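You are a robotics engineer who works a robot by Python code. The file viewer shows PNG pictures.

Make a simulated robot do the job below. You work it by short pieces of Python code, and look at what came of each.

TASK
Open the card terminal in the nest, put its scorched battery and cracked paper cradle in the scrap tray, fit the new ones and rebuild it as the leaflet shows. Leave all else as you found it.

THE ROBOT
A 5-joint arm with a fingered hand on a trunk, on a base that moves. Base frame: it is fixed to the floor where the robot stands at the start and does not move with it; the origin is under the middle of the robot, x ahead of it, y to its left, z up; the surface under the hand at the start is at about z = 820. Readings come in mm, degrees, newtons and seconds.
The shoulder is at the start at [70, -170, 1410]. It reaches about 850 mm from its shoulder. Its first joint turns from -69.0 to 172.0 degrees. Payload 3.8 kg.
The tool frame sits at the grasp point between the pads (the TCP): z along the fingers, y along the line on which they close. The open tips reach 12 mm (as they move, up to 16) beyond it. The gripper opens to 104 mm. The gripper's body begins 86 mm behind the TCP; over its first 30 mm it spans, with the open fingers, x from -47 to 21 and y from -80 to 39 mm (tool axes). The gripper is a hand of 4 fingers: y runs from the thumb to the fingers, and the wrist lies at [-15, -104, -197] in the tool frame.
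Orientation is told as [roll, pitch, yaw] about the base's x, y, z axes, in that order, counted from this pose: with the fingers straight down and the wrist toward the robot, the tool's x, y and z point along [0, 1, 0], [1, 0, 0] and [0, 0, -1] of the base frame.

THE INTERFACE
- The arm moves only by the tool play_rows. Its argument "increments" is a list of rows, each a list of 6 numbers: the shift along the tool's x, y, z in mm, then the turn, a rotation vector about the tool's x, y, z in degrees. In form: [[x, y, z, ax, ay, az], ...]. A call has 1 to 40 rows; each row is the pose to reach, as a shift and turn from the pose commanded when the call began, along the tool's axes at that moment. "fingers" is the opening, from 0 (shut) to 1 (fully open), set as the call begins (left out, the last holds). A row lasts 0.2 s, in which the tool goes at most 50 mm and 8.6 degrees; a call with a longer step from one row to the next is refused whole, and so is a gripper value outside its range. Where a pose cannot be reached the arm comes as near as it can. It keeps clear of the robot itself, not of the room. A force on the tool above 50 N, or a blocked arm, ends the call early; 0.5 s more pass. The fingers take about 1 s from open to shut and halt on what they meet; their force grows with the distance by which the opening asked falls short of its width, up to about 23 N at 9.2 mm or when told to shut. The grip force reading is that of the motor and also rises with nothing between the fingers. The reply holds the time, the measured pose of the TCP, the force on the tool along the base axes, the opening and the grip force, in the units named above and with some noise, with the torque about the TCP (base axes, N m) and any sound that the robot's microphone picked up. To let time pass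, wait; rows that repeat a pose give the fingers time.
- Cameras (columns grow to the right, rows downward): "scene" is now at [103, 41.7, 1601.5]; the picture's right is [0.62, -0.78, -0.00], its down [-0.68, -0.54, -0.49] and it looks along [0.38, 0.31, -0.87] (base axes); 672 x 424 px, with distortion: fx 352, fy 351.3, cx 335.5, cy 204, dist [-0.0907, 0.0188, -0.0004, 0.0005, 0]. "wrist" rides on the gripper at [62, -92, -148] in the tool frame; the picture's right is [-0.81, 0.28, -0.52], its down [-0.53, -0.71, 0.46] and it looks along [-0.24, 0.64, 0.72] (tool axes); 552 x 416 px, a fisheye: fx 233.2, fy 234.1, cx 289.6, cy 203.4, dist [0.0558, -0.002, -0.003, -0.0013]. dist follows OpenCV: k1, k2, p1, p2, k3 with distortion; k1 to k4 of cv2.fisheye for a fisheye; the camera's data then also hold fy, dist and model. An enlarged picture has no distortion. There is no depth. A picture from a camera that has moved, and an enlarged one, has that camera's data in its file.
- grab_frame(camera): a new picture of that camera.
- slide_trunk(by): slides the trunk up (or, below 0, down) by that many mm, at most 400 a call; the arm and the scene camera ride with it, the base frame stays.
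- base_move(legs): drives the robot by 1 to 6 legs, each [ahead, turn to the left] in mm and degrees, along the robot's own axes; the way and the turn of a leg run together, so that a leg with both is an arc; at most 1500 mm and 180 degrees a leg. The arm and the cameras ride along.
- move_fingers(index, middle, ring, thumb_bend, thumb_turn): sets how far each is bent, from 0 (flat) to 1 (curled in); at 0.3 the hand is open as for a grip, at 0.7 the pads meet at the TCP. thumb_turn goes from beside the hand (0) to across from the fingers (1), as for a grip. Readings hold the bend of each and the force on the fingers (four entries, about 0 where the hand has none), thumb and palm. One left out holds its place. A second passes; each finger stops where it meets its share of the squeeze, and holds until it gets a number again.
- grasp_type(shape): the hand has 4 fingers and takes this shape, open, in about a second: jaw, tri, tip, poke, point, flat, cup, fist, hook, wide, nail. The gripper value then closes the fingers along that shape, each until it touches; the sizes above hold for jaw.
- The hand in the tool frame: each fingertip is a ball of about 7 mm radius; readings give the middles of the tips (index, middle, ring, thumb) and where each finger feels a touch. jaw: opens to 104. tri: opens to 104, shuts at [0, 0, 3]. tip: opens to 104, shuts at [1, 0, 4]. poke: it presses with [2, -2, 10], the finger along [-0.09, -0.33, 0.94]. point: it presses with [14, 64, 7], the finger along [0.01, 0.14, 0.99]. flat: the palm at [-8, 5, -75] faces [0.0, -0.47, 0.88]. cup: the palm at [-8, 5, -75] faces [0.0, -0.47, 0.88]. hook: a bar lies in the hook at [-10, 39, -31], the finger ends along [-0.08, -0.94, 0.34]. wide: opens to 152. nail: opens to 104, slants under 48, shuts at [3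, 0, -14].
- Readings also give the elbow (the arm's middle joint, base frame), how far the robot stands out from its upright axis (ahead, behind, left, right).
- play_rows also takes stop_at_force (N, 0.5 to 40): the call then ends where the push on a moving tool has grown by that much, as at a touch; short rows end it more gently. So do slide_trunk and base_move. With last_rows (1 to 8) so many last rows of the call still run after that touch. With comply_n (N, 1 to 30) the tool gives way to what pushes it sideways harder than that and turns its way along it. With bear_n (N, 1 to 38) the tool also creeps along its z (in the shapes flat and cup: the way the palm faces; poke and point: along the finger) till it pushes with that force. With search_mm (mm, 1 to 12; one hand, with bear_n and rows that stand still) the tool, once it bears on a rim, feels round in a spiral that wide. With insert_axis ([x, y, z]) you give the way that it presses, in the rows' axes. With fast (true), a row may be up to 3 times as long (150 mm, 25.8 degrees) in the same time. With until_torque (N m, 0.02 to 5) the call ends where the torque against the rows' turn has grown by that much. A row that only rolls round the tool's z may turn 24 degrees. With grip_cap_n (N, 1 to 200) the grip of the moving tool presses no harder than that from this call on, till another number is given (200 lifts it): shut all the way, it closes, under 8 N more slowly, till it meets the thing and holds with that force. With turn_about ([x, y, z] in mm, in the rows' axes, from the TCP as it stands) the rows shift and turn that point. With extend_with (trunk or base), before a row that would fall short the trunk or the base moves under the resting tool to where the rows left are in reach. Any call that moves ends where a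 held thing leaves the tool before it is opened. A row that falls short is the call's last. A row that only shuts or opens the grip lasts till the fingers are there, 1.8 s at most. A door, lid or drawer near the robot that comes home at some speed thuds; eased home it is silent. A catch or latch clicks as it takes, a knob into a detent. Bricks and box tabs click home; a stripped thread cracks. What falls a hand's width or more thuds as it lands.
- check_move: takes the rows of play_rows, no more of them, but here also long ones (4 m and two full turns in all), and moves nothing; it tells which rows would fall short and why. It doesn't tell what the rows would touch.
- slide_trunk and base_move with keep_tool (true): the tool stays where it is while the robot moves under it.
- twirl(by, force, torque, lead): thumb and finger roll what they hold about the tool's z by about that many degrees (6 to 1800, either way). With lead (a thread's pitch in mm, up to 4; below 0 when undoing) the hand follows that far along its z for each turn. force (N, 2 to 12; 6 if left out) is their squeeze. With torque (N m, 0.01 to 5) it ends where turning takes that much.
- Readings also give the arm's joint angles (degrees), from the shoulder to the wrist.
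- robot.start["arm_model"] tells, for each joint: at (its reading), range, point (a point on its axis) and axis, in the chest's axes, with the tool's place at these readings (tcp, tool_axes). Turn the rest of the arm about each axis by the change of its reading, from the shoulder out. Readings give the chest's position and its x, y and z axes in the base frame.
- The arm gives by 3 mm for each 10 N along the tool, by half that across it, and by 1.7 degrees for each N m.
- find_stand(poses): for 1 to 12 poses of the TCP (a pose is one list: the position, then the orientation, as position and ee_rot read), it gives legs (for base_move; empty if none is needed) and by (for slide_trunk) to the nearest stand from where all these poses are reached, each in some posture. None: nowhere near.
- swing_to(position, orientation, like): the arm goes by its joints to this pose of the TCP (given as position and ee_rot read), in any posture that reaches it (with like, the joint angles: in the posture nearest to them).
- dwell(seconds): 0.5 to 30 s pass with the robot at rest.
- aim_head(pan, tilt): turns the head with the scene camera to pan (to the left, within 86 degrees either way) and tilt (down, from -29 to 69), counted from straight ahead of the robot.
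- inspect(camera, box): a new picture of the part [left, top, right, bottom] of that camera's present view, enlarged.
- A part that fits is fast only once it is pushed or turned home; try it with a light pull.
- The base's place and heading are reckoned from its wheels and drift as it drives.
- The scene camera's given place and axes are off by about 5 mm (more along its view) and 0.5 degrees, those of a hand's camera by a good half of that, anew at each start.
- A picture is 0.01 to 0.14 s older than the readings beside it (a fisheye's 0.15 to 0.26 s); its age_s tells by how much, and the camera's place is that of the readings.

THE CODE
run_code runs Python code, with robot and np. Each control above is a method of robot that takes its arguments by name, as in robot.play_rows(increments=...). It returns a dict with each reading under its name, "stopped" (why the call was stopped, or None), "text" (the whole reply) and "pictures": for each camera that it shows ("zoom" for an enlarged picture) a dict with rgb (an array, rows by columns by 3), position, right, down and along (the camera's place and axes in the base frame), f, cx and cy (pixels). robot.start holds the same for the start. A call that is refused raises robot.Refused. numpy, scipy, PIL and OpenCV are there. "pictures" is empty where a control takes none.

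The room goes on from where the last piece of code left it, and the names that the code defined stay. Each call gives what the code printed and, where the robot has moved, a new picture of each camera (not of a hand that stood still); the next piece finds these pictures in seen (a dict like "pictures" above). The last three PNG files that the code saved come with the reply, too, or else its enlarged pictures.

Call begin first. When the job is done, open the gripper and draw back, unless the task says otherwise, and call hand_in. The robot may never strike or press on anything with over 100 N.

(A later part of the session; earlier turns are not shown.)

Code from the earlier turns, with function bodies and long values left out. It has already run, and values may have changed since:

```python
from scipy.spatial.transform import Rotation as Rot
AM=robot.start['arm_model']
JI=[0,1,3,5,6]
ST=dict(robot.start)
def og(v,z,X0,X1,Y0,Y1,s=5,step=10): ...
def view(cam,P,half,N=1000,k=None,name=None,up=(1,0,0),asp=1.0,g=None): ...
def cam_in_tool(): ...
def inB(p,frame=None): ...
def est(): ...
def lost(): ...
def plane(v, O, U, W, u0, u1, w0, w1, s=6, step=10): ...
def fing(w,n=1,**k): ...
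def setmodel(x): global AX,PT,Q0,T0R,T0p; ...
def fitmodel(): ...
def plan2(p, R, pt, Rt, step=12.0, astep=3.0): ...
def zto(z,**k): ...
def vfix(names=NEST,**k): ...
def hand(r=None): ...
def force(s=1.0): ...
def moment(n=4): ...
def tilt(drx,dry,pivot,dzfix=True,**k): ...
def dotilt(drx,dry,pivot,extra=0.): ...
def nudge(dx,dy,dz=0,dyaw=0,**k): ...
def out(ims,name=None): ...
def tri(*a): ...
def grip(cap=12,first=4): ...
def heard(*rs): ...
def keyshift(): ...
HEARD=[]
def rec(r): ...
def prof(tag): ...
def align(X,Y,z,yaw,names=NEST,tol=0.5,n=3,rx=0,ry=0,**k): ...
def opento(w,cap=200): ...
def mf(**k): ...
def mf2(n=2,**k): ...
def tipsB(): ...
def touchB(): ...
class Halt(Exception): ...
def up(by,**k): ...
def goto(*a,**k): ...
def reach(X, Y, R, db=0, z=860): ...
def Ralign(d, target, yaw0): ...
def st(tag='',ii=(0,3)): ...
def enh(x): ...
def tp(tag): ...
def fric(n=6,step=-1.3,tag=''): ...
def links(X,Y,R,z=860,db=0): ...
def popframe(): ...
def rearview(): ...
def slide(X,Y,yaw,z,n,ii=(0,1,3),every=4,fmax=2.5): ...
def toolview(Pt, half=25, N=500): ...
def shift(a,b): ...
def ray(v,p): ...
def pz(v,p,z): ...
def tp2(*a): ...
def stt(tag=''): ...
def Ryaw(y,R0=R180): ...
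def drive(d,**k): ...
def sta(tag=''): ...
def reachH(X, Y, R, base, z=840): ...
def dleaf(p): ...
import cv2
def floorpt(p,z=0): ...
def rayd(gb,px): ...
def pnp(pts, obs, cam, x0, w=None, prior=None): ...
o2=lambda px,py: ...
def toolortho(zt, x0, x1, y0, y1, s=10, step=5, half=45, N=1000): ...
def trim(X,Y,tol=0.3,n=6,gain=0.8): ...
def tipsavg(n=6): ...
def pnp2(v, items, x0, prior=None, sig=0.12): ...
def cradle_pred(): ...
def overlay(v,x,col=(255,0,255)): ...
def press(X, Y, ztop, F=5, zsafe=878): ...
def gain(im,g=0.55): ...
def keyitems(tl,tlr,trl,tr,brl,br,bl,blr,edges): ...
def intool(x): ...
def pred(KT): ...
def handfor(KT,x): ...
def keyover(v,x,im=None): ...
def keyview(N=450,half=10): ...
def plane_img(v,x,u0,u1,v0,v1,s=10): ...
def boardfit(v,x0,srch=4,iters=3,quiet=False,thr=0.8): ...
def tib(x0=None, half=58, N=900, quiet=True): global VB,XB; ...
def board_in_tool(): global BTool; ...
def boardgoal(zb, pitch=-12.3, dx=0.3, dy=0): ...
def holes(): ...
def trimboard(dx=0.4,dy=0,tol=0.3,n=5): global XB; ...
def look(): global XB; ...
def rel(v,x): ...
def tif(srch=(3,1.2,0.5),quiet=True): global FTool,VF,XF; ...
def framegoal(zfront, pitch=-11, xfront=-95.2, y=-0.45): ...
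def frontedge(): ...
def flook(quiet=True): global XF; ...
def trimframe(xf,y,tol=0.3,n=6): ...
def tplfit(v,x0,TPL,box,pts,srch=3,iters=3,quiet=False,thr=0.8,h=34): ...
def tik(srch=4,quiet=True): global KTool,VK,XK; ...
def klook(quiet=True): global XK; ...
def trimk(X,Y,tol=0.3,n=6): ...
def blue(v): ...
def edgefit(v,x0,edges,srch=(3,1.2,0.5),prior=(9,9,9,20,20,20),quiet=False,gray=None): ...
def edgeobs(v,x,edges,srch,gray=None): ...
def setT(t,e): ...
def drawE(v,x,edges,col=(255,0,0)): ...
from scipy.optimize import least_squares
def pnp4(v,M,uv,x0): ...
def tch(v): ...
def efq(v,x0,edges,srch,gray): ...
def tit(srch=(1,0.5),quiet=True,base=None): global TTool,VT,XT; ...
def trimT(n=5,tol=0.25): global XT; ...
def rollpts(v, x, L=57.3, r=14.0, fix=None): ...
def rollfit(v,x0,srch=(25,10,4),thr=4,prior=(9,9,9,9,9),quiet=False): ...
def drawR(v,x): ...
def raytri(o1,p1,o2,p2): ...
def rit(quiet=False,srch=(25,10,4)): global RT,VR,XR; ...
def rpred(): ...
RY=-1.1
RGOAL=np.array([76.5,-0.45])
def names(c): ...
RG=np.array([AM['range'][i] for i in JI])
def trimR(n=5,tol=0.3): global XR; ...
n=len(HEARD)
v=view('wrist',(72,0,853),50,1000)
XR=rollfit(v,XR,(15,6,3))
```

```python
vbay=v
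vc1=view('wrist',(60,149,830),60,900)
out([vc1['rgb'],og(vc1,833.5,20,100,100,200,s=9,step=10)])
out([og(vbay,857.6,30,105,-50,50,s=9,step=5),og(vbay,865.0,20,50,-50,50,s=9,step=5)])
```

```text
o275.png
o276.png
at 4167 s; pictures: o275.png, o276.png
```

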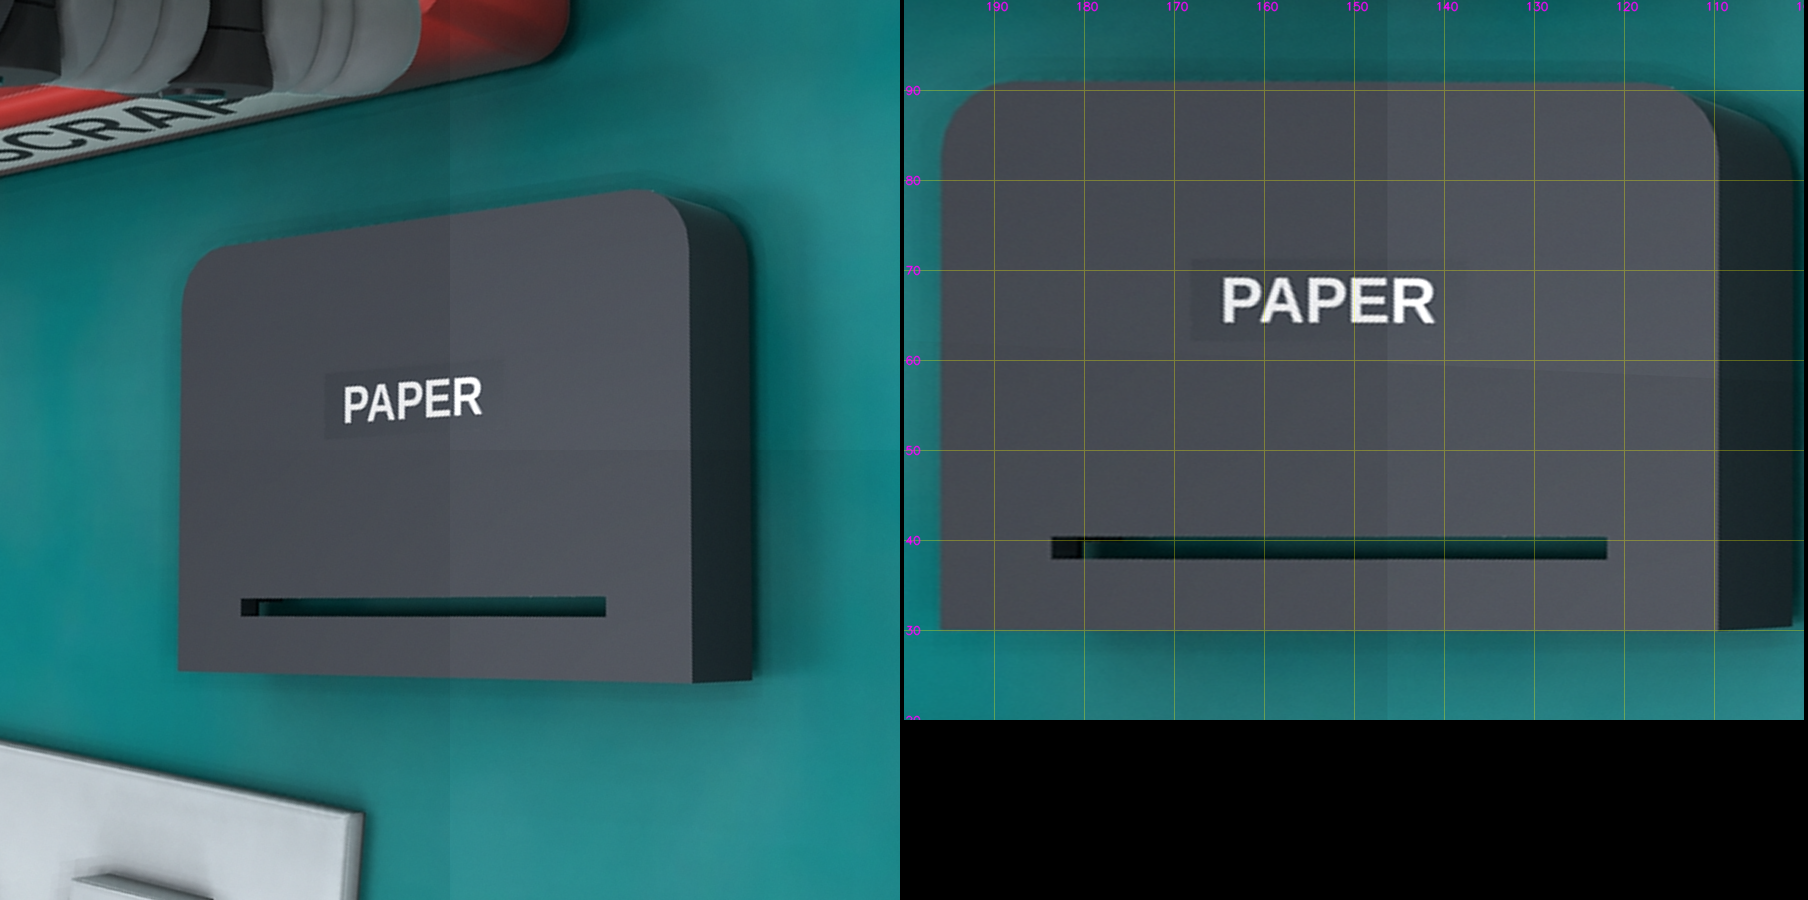

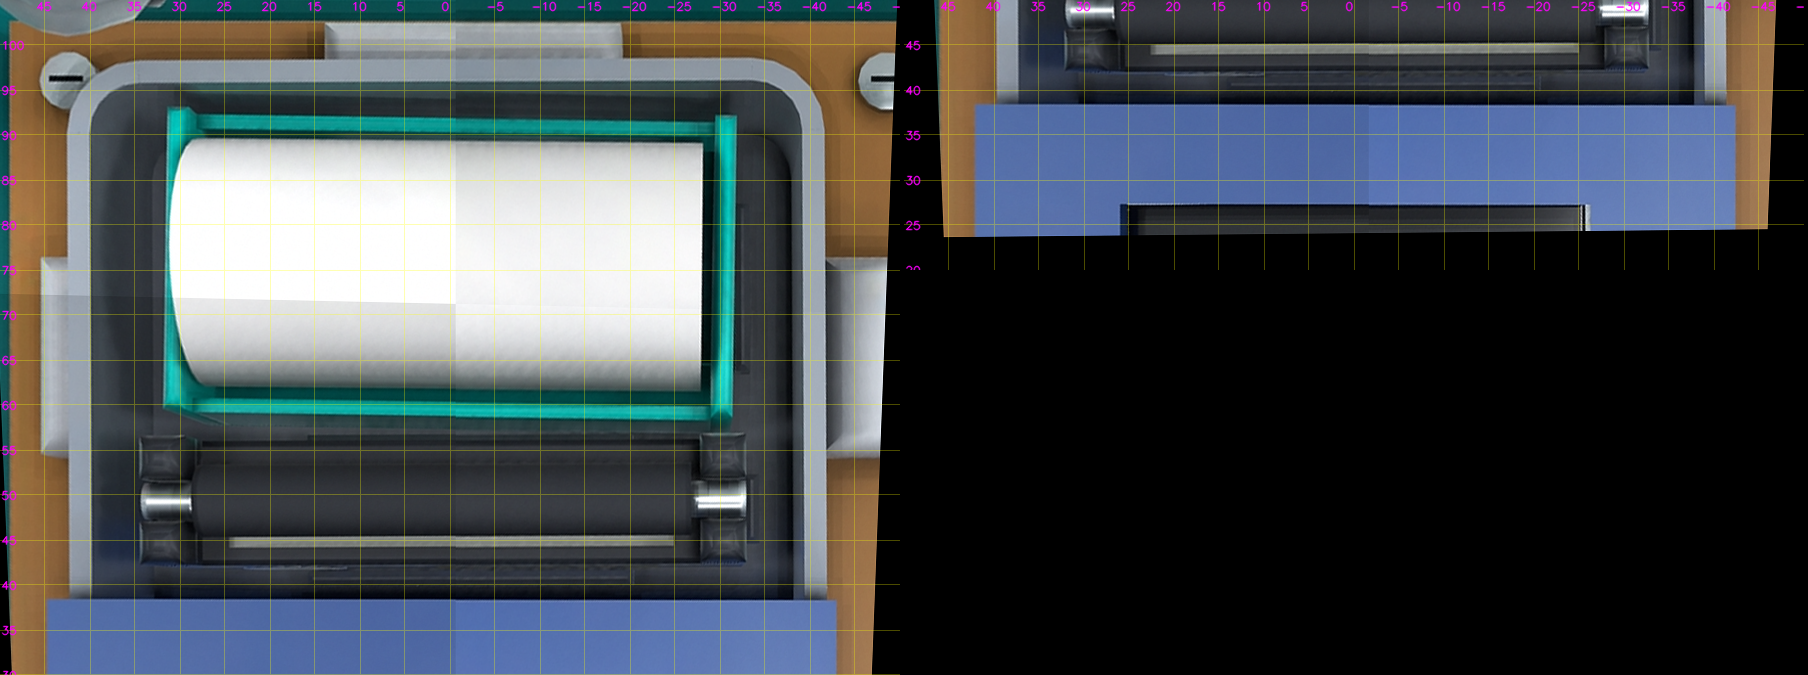

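```python
CE=[([29.7,-32,0],[29.7,32,0],[1,0,0],1),([-29.7,-40,0],[-29.7,40,0],[-1,0,0],1),([-28,42.05,0],[20,42.05,0],[0,1,0],1),([-28,-42.05,0],[20,-42.05,0],[0,-1,0],1),
    ([-21.9,-28,0],[-21.9,28,0],[1,0,0],1),([-19.6,-28,0],[-19.6,28,0],[-1,0,0],1)]
def cch(v): return v['rgb'][...,0].astype(float)*2
XC=edgefit(vc1,[59.8,148.2,839.4,0,0,0],CE,(3,1.2,0.5),gray=cch(vc1))
ob=edgeobs(vc1,XC,CE,0.6,cch(vc1)); print([np.median([o[2] for o in ob if o[0]==k]).round(2) for k in range(len(CE))])
im1=drawE(vc1,XC,CE)
rec(robot.grasp_type(shape='tri')); opento(98); print(ST['fingertips'])
goto(58,148,885,90,step=15); vfix(); vc2=view('wrist',XC[:3],55,900); XC2=edgefit(vc2,XC,CE,(2,1,0.5),gray=cch(vc2))
out([im1,drawE(vc2,XC2,CE)])
```

```text
edgefit [ 59.82 147.89 839.57   0.17   0.02  -0.05] inliers 115/115 med 0.037
[np.float64(0.02), np.float64(0.0), np.float64(-0.04), np.float64(-0.0), np.float64(-0.06), np.float64(-0.08)]
[[8.3, 55.6, 3.6], [-8.7, 56.0, 4.1], [-24.5, -7.1, -55.1], [0.5, -57.0, 2.0]]
fix ['FL', 'RL'] err 0.00 d [-0.04  0.71  0.08  0.03  0.   -0.01] TCP [ 58.09 148.67 885.02] rpy [-0.07  0.15 89.94]
edgefit [ 59.64 147.83 840.09  -0.65  -0.17  -0.19] inliers 90/90 med 0.031
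o277.png
at 4173 s; pictures: scene, wrist, o277.png
```

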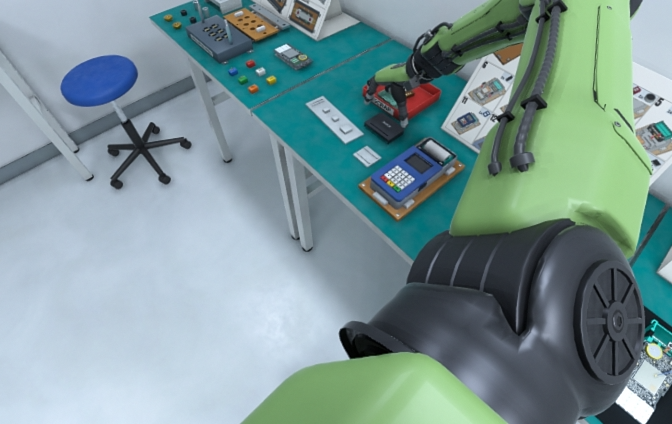

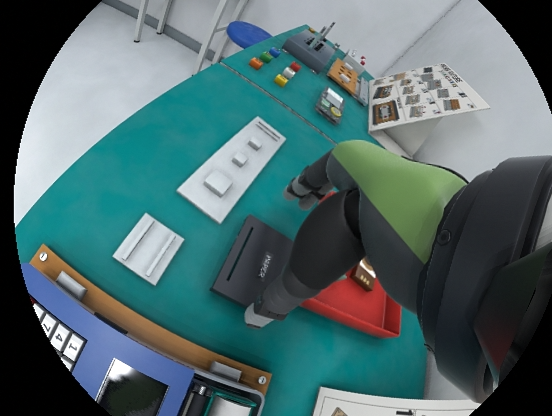

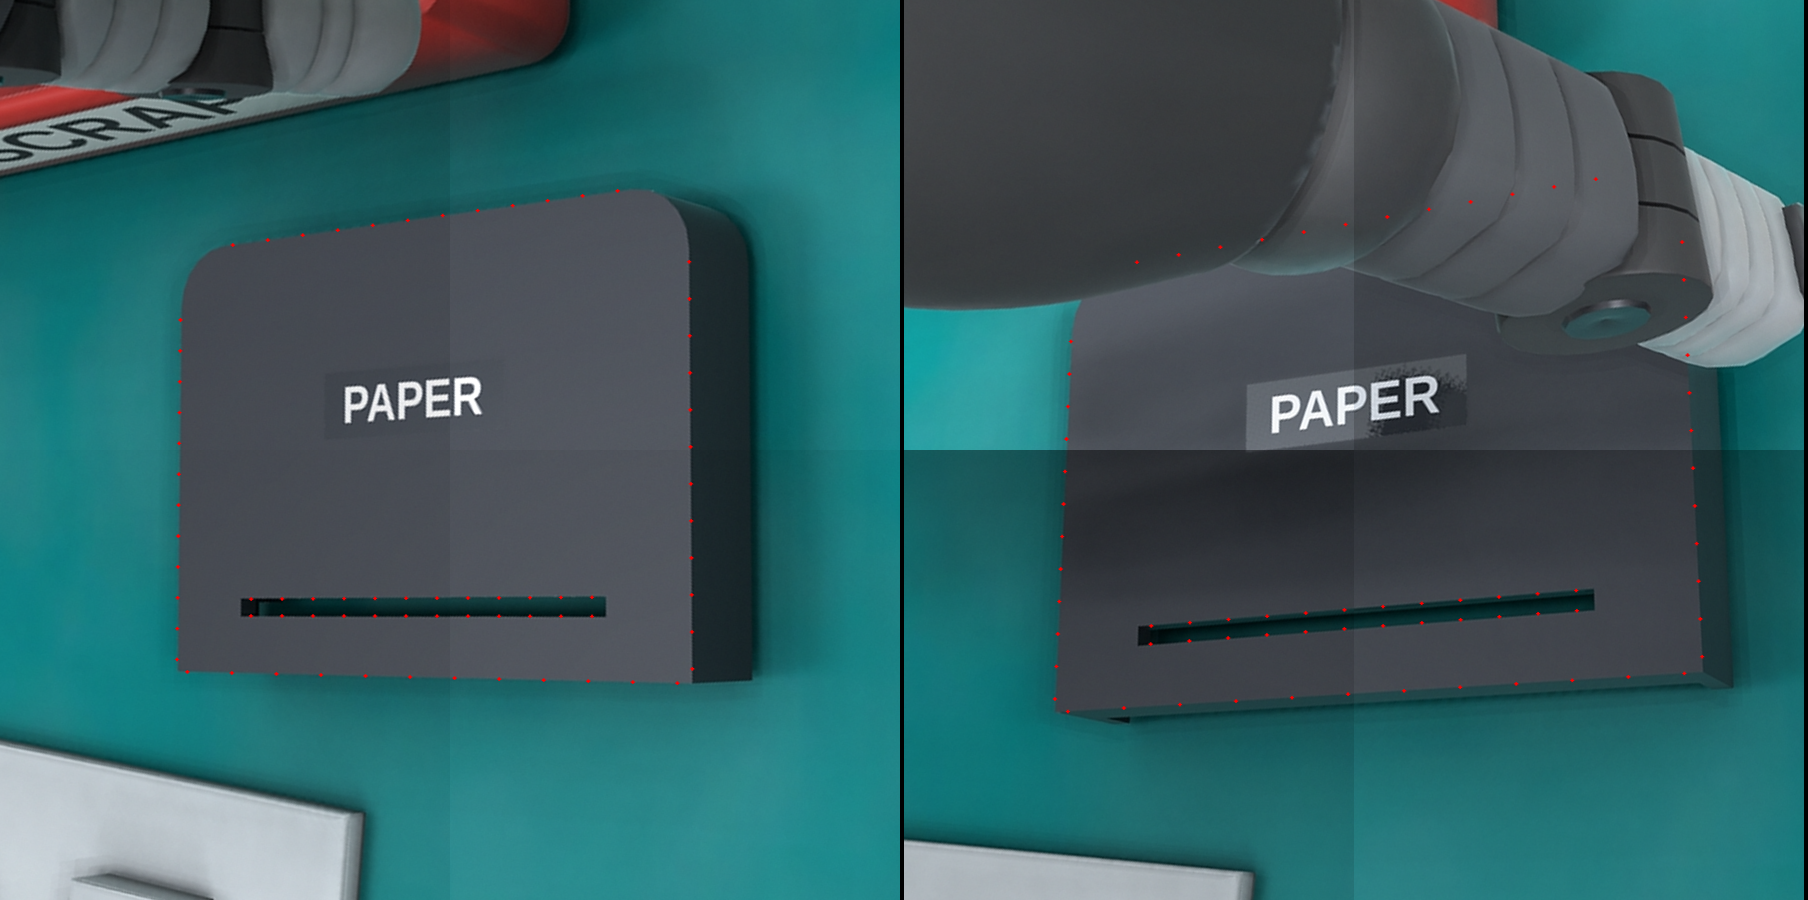

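```python
goto(61,147.1,860,90); vfix(); trim(61,147.1,tol=0.5); zto(838.6,stop_at_force=1.5); vfix(); sta('at cover')
vc3=view('wrist',XC[:3],55,1000); x=edgefit(vc3,XC,CE[1:],(1,0.5),gray=cch(vc3)); out([drawE(vc3,x,CE)])
```

```text
fix ['FL', 'RL'] err 0.01 d [-0.24  0.47 -0.52  0.02  0.01  0.04] TCP [ 61.75 145.77 860.42] rpy [-0.13  0.2  89.97]
trim [ 60.51 146.79 860.69] [-0.16  0.11 89.95] steps 1
fix ['FL', 'RL'] err 0.01 d [-0.7   0.83 -1.31  0.03  0.03 -0.02] TCP [ 61.28 147.31 837.67] rpy [-0.15  0.11 89.96]
at cover tcp [ 61.3 147.3 837.7] F [-0.23 -0.21  0.17] ff [0.1, 0.1, 0.0, 0.1, 0.0, 0.1] tips [[53.0, 202.9, 833.9], [70.0, 203.3, 833.5]] touch []
edgefit [ 59.52 148.08 839.44  -0.24   0.04  -0.06] inliers 78/84 med 0.050
o278.png
at 4180 s; pictures: scene, wrist, o278.png
```

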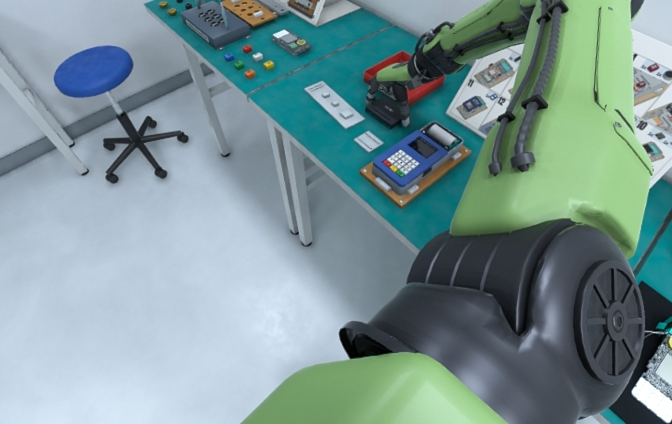

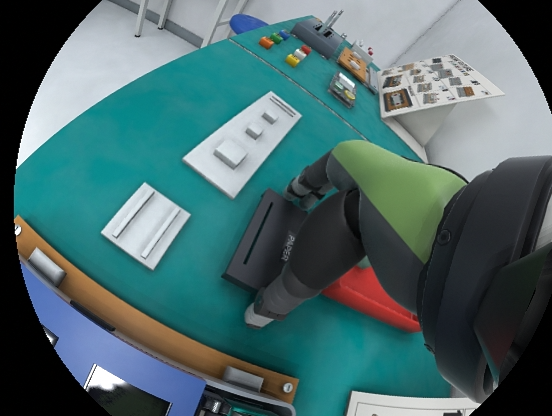

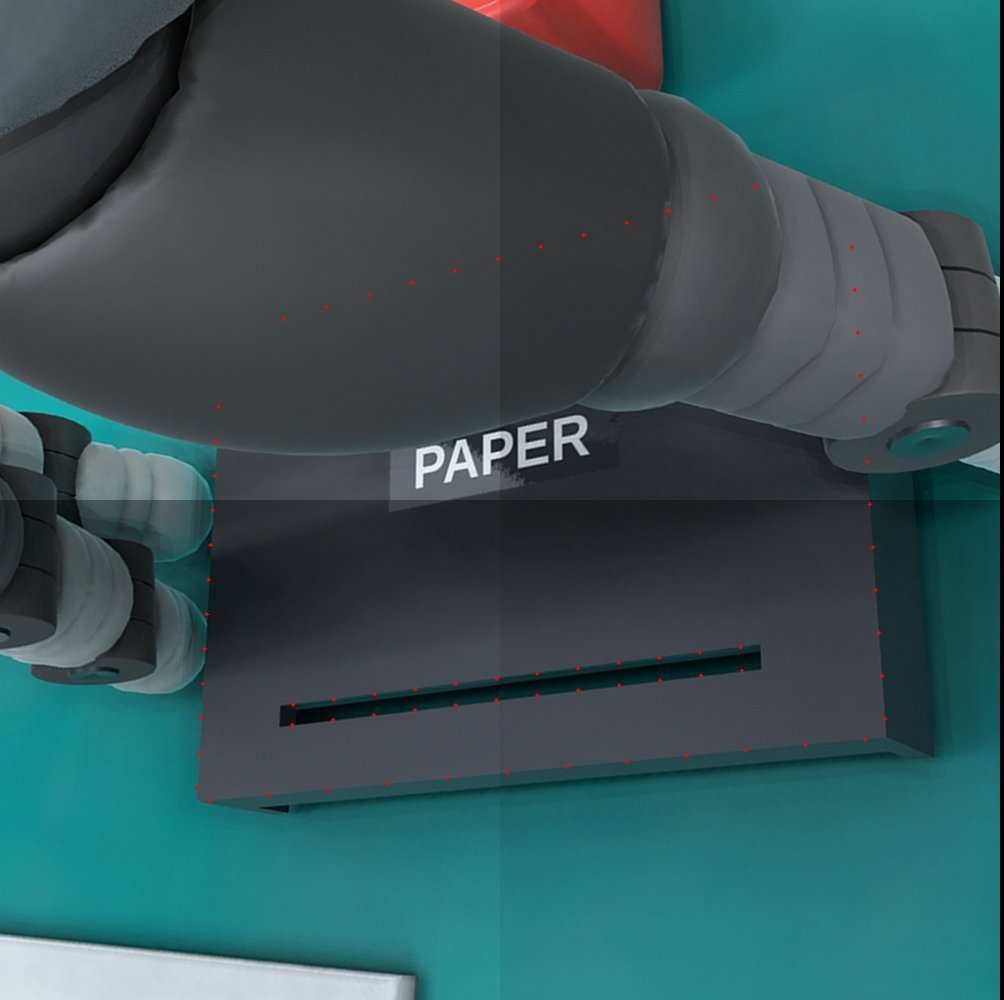

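```python
CT=plane_img(vc1,XC,-36,36,-48,48); XC0=XC.copy()
CEv=[CE[1],([-28,42.05,0],[8,42.05,0],[0,1,0],1),([-28,-42.05,0],[-6,-42.05,0],[0,-1,0],1),CE[4],CE[5]]
def cfit(v,x0,quiet=True,srch=(2,1,0.5)):
    x=np.array(x0,float); cam=np.array(v['position']); G=cch(v); Tg=cv2.cvtColor(CT,cv2.COLOR_RGB2GRAY).astype(np.float32); s=10; h=34
    for sr in srch:
        ob=edgeobs(v,x,CEv,sr,G); Rm=Rot.from_euler('xyz',x[3:],degrees=True).as_matrix()
        M=np.array([o[1] for o in ob]); N=np.array([CEv[o[0]][2] for o in ob],float); Dd=np.array([np.subtract(CEv[o[0]][1],CEv[o[0]][0]) for o in ob],float); Dd/=np.linalg.norm(Dd,axis=1)[:,None]
        D=x[:3]+(M+N*np.array([o[2] for o in ob])[:,None])@Rm.T-cam; D/=np.linalg.norm(D,axis=1)[:,None]
        I=cv2.cvtColor(plane_img(v,x,-36,36,-48,48),cv2.COLOR_RGB2GRAY).astype(np.float32); PM=[];PO=[]; r_=int(max(sr,1.2)*s)
        for (u,w) in [(5.5,9),(5.5,4),(5.5,-1),(5.5,-6),(5.5,-9.5)]:
            i,j=int(round((36-u)*s)),int(round((48-w)*s))
            m=cv2.matchTemplate(I[i-h-r_:i+h+r_,j-h-r_:j+h+r_],Tg[i-h:i+h,j-h:j+h],cv2.TM_CCOEFF_NORMED); _,sc,_,(b,a)=cv2.minMaxLoc(m)
            if sc<0.7 or a in (0,2*r_) or b in (0,2*r_): continue
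            da=(m[a+1,b]-m[a-1,b])/(2*(2*m[a,b]-m[a+1,b]-m[a-1,b])); db=(m[a,b+1]-m[a,b-1])/(2*(2*m[a,b]-m[a,b+1]-m[a,b-1]))
            PM.append((u,w,0)); PO.append(x[:3]+Rm@np.array([u-(a+da-r_)/s,w-(b+db-r_)/s,0]))
        PM=np.array(PM,float).reshape(-1,3); PD=np.array(PO).reshape(-1,3)-cam; PD/=np.linalg.norm(PD,axis=1)[:,None]
        def res(y):
            Q=Rot.from_euler('xyz',y[3:],degrees=True).as_matrix(); nn=np.cross(D,Dd@Q.T); nn/=np.linalg.norm(nn,axis=1)[:,None]; P=y[:3]+PM@Q.T-cam
            return np.r_[((y[:3]+M@Q.T-cam)*nn).sum(1)/0.05,(P-(P*PD).sum(1)[:,None]*PD).ravel()/0.03,(y-np.array(x0))/np.array([9,9,9,20,20,20])]
        r=least_squares(res,x,loss='cauchy',f_scale=2+sr*2); x=r.x
    e=np.abs(r.fun[:len(M)])*.05
    if not quiet: print('cover',x.round(2),'inl %d/%d'%((e<0.15).sum(),len(e)),'lab',len(PM))
    return x
def cit(quiet=False):
    global XC,VC,CTool
    VC=view('wrist',XC[:3]+[-8,0,0],55,1000); XC=cfit(VC,XC,quiet); t,e=rel(VC,XC); CTool=setT(t,e)
    if not quiet: print('  rel',t,e)
XC=cfit(vc3,XC,False)
grip(cap=5,first=3); cit(); up(6); vfix(); XC=pred(CTool); cit(); print(force(0.6)); out([drawE(VC,XC,CEv)])
```

```text
cover [ 59.56 148.19 839.22  -0.06   0.03  -0.03] inl 77/81 lab 5
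w 84.1 ff 5.1 [2.0, 2.0, 0.1, 0.0, 3.9, 0.0] tips [[8.7, 47.1, 4.0], [-8.5, 46.9, 4.1], [-25.6, -4.6, -64.2], [-0.3, -49.0, 4.2]] F [-0.6, -0.6, -0.3] M [-0.01, 0.0, -0.03]
touch [[9.2, 41.6, 3.8], [-9.3, 41.8, 4.2], None, [-0.4, -41.9, 1.8]] F [ 0.19 -0.    0.15]
cover [ 59.54 147.14 839.1    0.03   0.06  -0.05] inl 72/76 lab 5
  rel [ 1.75  0.17 -1.43] [-0.2   0.14 90.01]
fix ['FL', 'RL'] err 0.01 d [ 0.11  0.43 -0.94  0.02 -0.01 -0.02] TCP [ 61.62 147.05 843.41] rpy [-0.05  0.11 89.96]
cover [ 59.71 146.6  845.09  -0.26  -0.58  -0.05] inl 72/77 lab 5
  rel [ 1.89  0.47 -1.7 ] [ 0.53 -0.14 90.01]
[ 0.1   0.34 -0.09]
o279.png
at 4185 s; pictures: scene, wrist, o279.png
```

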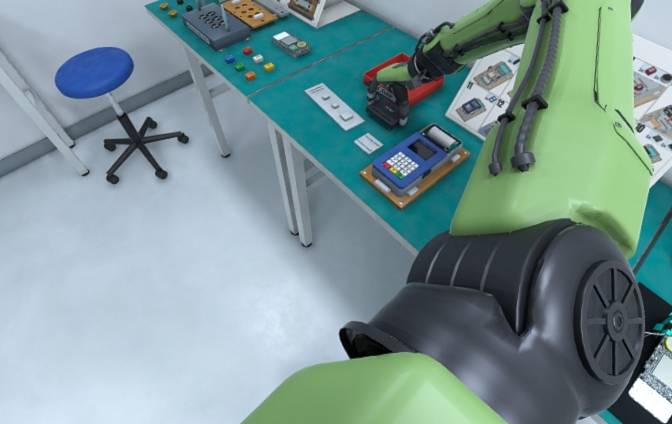

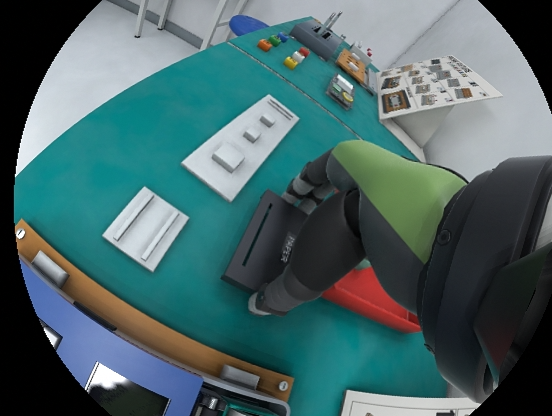

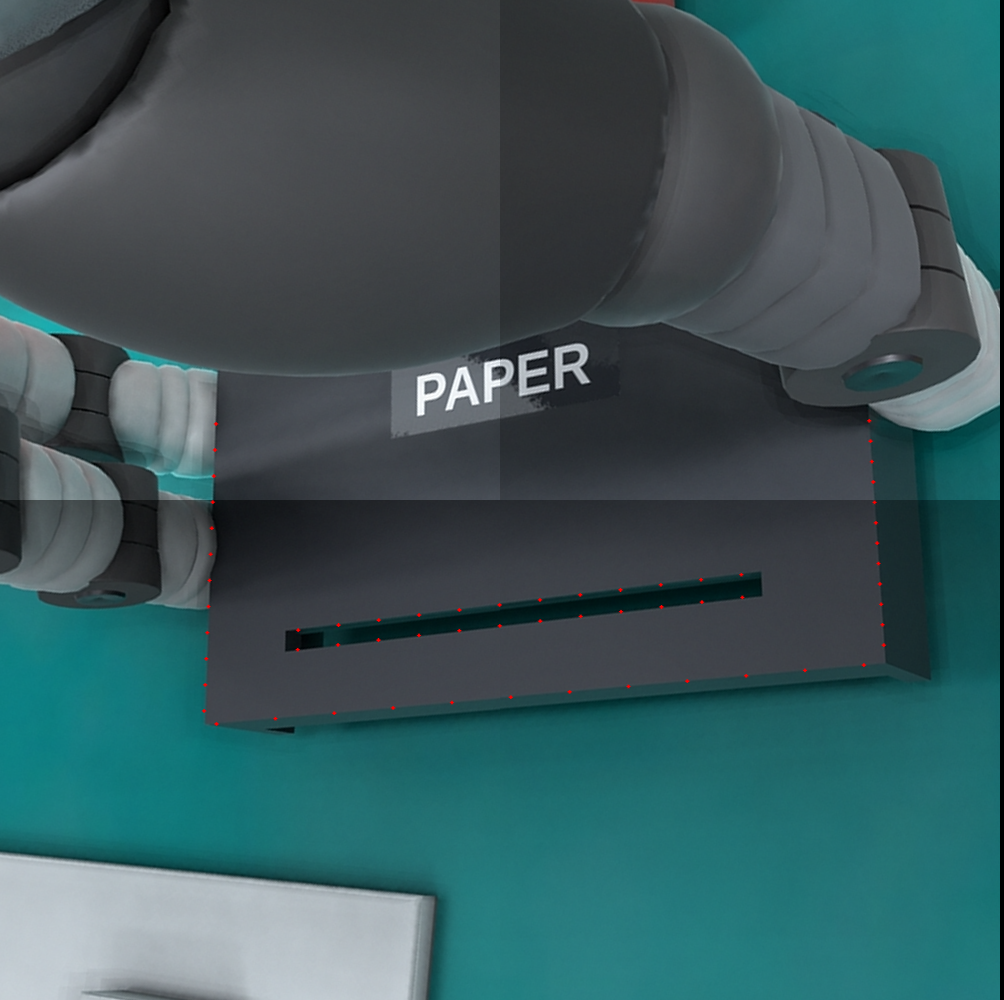

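```python
zto(902); T,e=handfor(CTool,[68.7,0.2,871.6,0,0,0]); print(T,e)
goto(T[0],T[1],902,e[2],e[0],e[1],step=10,astep=2); vfix(); XC=pred(CTool); cit()
v=view('wrist',(55,-15,858),65,1300)
out([drawE(VC,XC,CEv)]); out([og(v,857.6,25,105,-55,50,s=9,step=5),og(v,865.0,20,50,-50,50,s=9,step=5)])
```

```text
[ 70.59   0.67 869.9 ] [ 0.53 -0.14 90.01]
fix ['FR', 'RR'] err 0.01 d [ 0.67  0.39 -0.14  0.02 -0.03 -0.07] TCP [ 70.32  -0.32 901.22] rpy [ 0.4  -0.55 90.09]
cover [ 68.73  -0.88 903.35   0.36   0.81  -0.11] inl 74/76 lab 5
  rel [ 1.62  0.55 -2.1 ] [-0.4  -0.19 90.2 ]
o280.png
o281.png
at 4192 s; pictures: scene, wrist, o280.png, o281.png
```

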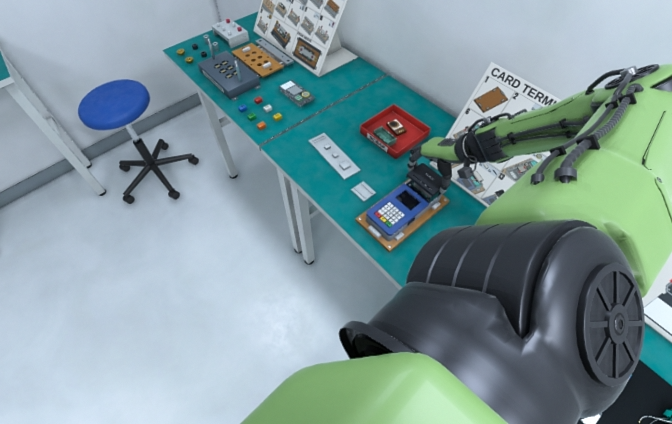

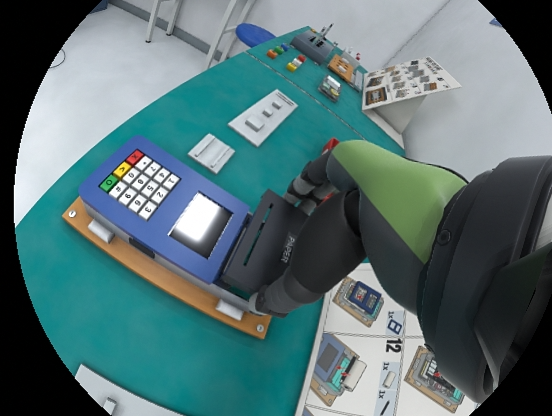

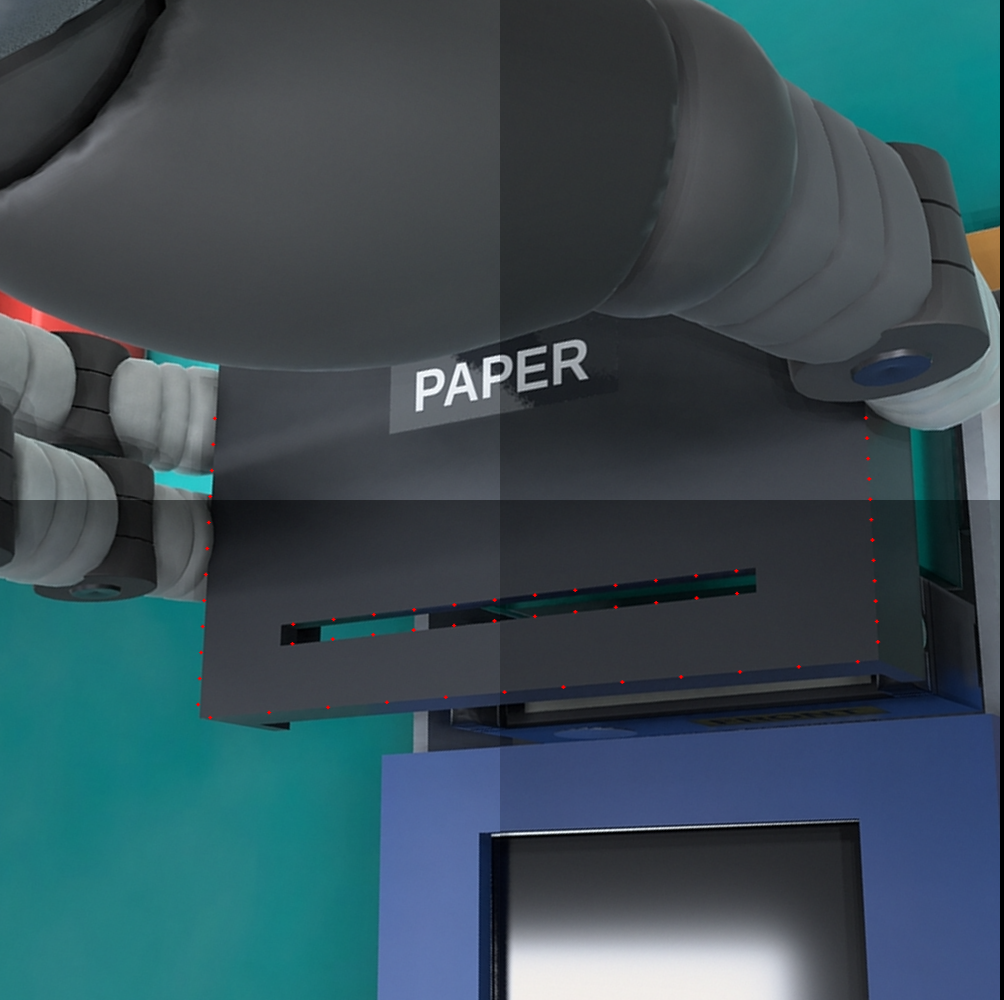

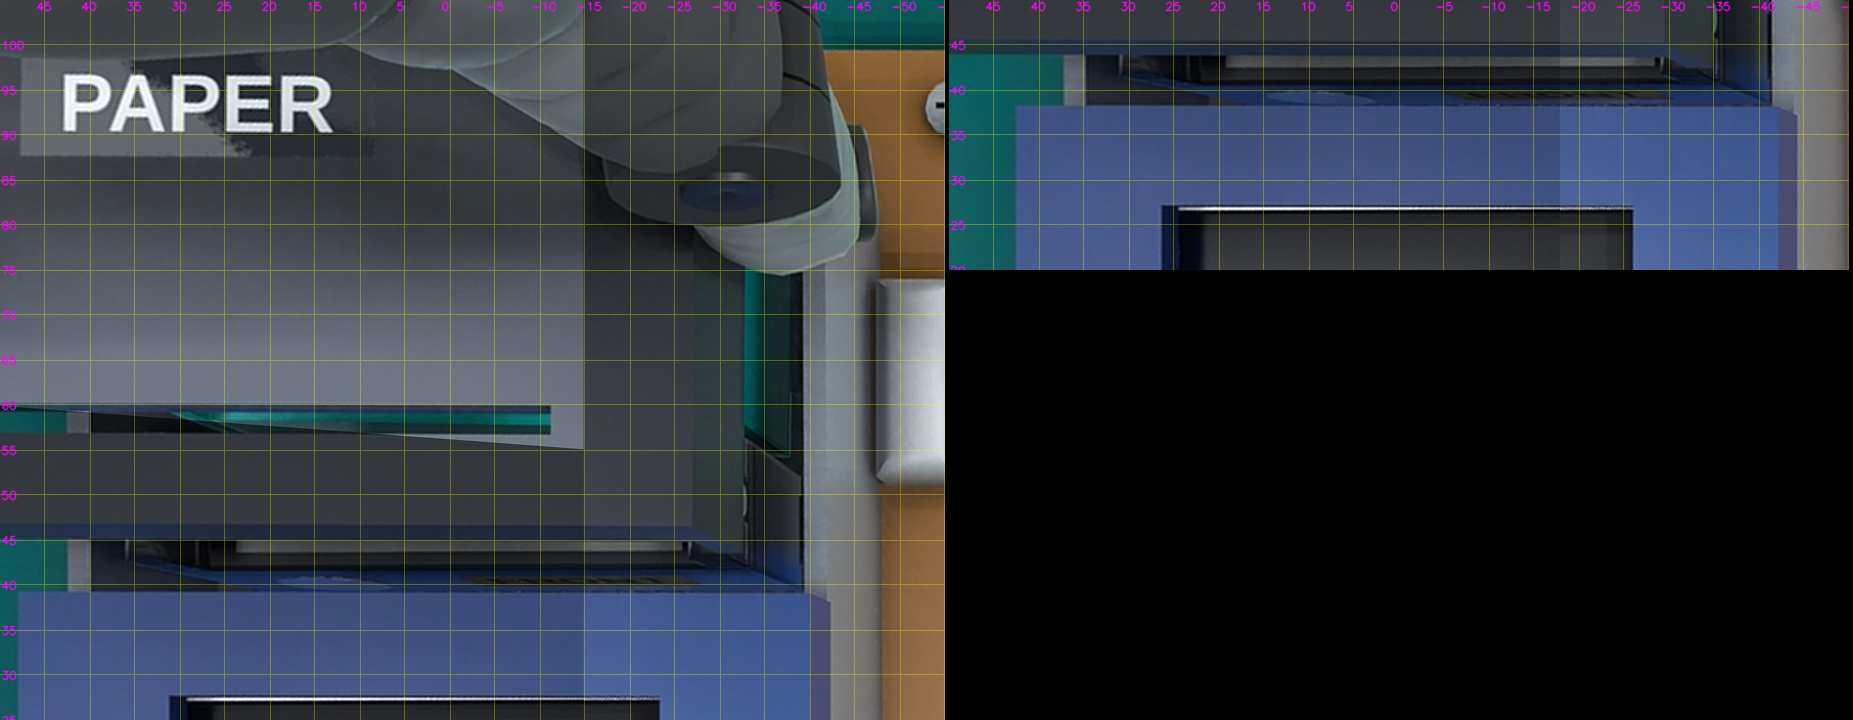

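```python
CG=np.array([68.7,0.4]); CY=0.15
def trimC(n=6,tol=0.3):
    global XC
    for i in range(n+1):
        vfix(quiet=True); XC=pred(CTool); cit(); d=CG-XC[:2]
        if (np.abs(d).max()<tol and abs(XC[5]-CY)<0.4) or i==n: break
        nudge(d[0]*0.8,d[1]*0.8,0,(CY-XC[5])*0.7)
T,e=handfor(CTool,[68.7,0.4,871.6,0,0,CY]); goto(T[0],T[1],901,e[2],e[0],e[1],step=4,astep=1); vfix()
zto(881.5,stop_at_force=1.5); trimC(); print(force(0.6)); out([drawE(VC,XC,CEv)])
```

```text
fix ['FR', 'RR'] err 0.01 d [ 0.79  0.19  0.84  0.02 -0.04 -0.02] TCP [ 70.99   1.17 902.25] rpy [-0.13  0.03 90.09]
cover [ 69.14   0.68 883.77  -1.52   1.02  -0.3 ] inl 67/70 lab 5
  rel [ 1.78  0.79 -2.75] [-1.21 -1.33 90.39]
cover [ 68.31   1.11 882.67  -0.09   0.03   0.53] inl 70/72 lab 5
  rel [ 1.58  0.49 -2.33] [-0.45 -0.37 90.11]
cover [ 68.16   0.71 883.22  -1.05   0.86   0.31] inl 68/73 lab 5
  rel [ 1.81  0.87 -2.84] [-1.3  -1.32 90.33]
cover [ 68.92  -0.13 882.82  -0.13   1.25   0.18] inl 69/73 lab 5
  rel [ 1.82  0.35 -2.32] [-1.6  -0.33 89.95]
cover [ 68.3    0.56 882.89   0.24   0.93   0.23] inl 71/72 lab 5
  rel [ 1.76  0.23 -2.19] [-1.37 -0.04 89.9 ]
cover [ 68.16   0.44 882.59   0.21  -0.06  -0.05] inl 71/71 lab 5
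  rel [ 1.84  0.29 -2.01] [-0.38 -0.06 90.15]
cover [ 68.     0.43 882.35   0.23  -1.16  -0.38] inl 73/73 lab 5
  rel [ 1.96  0.34 -1.82] [ 0.72 -0.05 90.49]
[ 0.05  0.09 -0.36]
o282.png
at 4204 s; pictures: scene, wrist, o282.png
```

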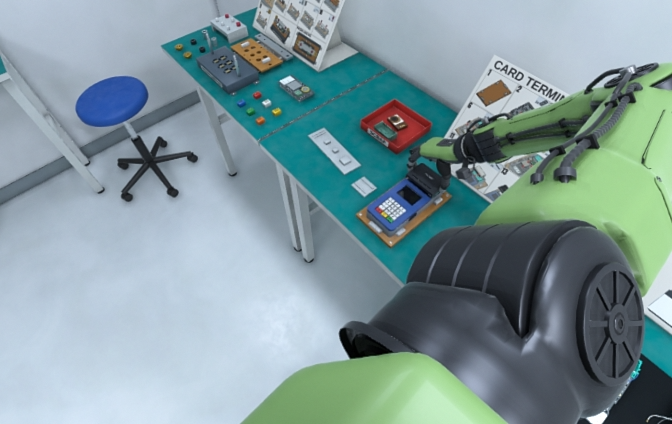

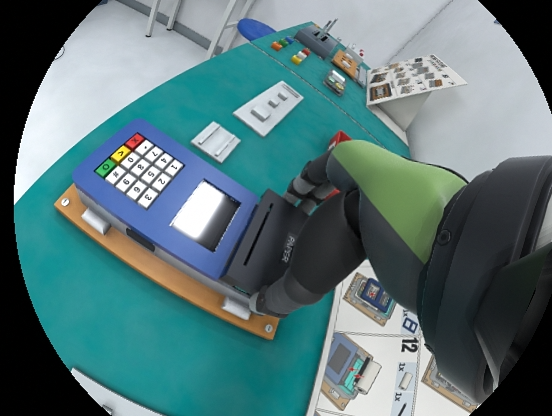

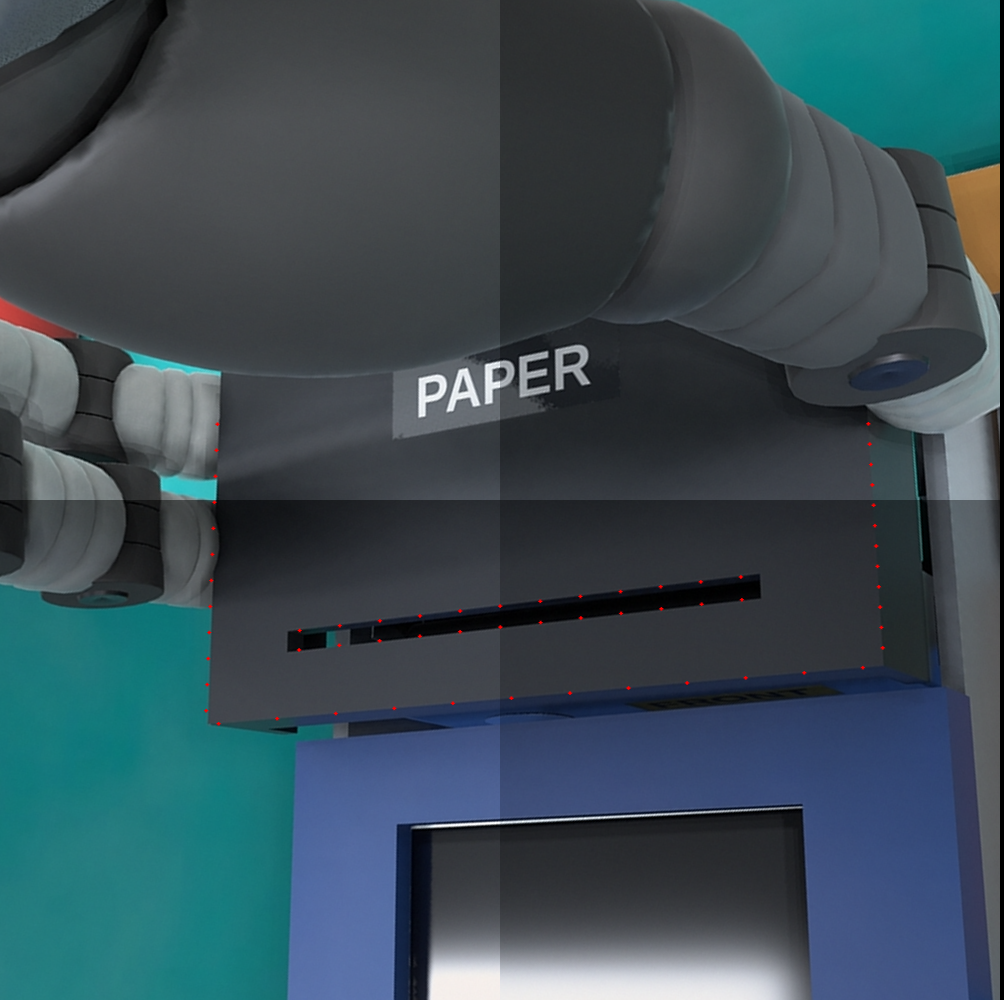

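```python
CG=np.array([68.85,0.4]); nudge(0.7,0,0,0.2); trimC(n=4,tol=0.35); print(force(0.6)); out([drawE(VC,XC,CEv)])
```

```text
cover [ 69.36  -0.08 883.25  -0.1    0.11   0.63] inl 68/69 lab 5
  rel [ 1.59  0.39 -2.42] [-0.52 -0.4  89.95]
cover [ 69.58   1.43 883.91   0.02   0.1    0.18] inl 70/70 lab 5
  rel [ 1.57  0.34 -2.37] [-0.48 -0.3  89.92]
cover [ 68.65   0.45 883.07   0.12   0.2   -0.29] inl 73/73 lab 5
  rel [ 1.9   0.33 -2.21] [-0.61 -0.14 90.38]
cover [ 67.98   0.53 883.34   0.36   0.24   0.83] inl 71/71 lab 5
  rel [ 1.46  0.24 -1.89] [-0.67  0.12 89.78]
cover [ 68.29   0.42 883.16   0.22   0.21   0.2 ] inl 69/69 lab 5
  rel [ 1.54  0.37 -2.12] [-0.53 -0.05 89.92]
[-0.   -0.01 -0.22]
o283.png
at 4210 s; pictures: scene, wrist, o283.png
```

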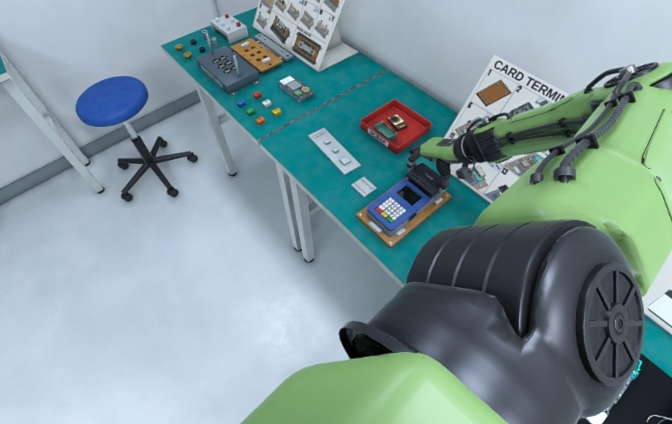

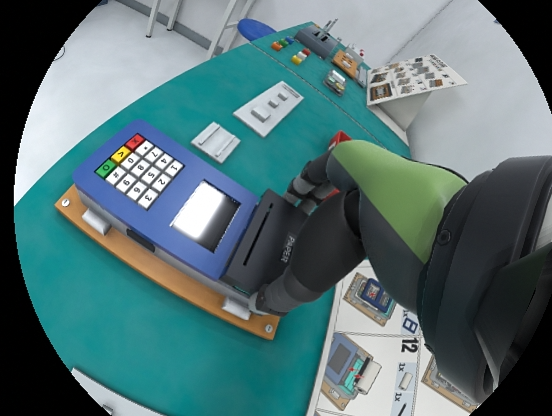

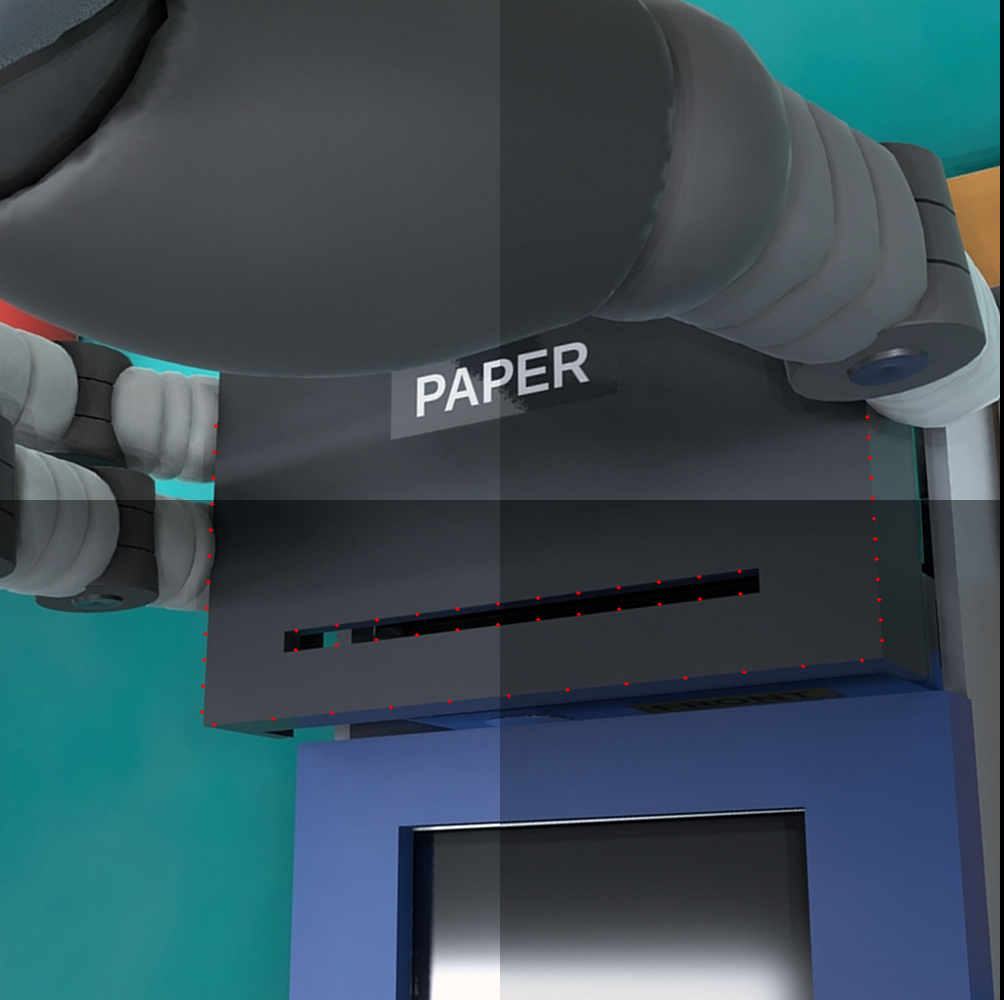

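```python
n=len(HEARD)
for d in (-3,-2.5,-2.5,-2):
    r=up(d,stop_at_force=1.5); f=force(0.6); print(f); vfix(quiet=True); XC=pred(CTool); cit()
    if r['stopped'] or f[2]>0.6 or abs(XC[4])>2.5: break
print(HEARD[n:]); out([drawE(VC,XC,CEv)])
```

```text
[-0.11  0.17 -0.04]
cover [ 68.53   0.04 880.14   0.34   0.33  -0.27] inl 71/73 lab 5
  rel [ 1.88  0.4  -2.04] [-0.62  0.05 90.36]
[-0.   -0.08 -0.39]
cover [ 68.43   0.89 877.32   0.04   0.39  -0.06] inl 72/72 lab 5
  rel [ 1.75  0.34 -2.1 ] [-0.67 -0.11 90.2 ]
[-0.21  0.16  0.05]
cover [ 68.65   0.84 875.08   0.11   0.3   -0.06] inl 72/72 lab 5
  rel [ 1.75  0.33 -2.08] [-0.63 -0.08 90.19]
[-0.19  0.15 -0.5 ]
cover [ 68.62  -0.09 872.9    0.05   0.37  -0.07] inl 70/70 lab 5
  rel [ 1.76  0.35 -2.12] [-0.67 -0.13 90.2 ]
[]
o284.png
at 4218 s; pictures: scene, wrist, o284.png
```

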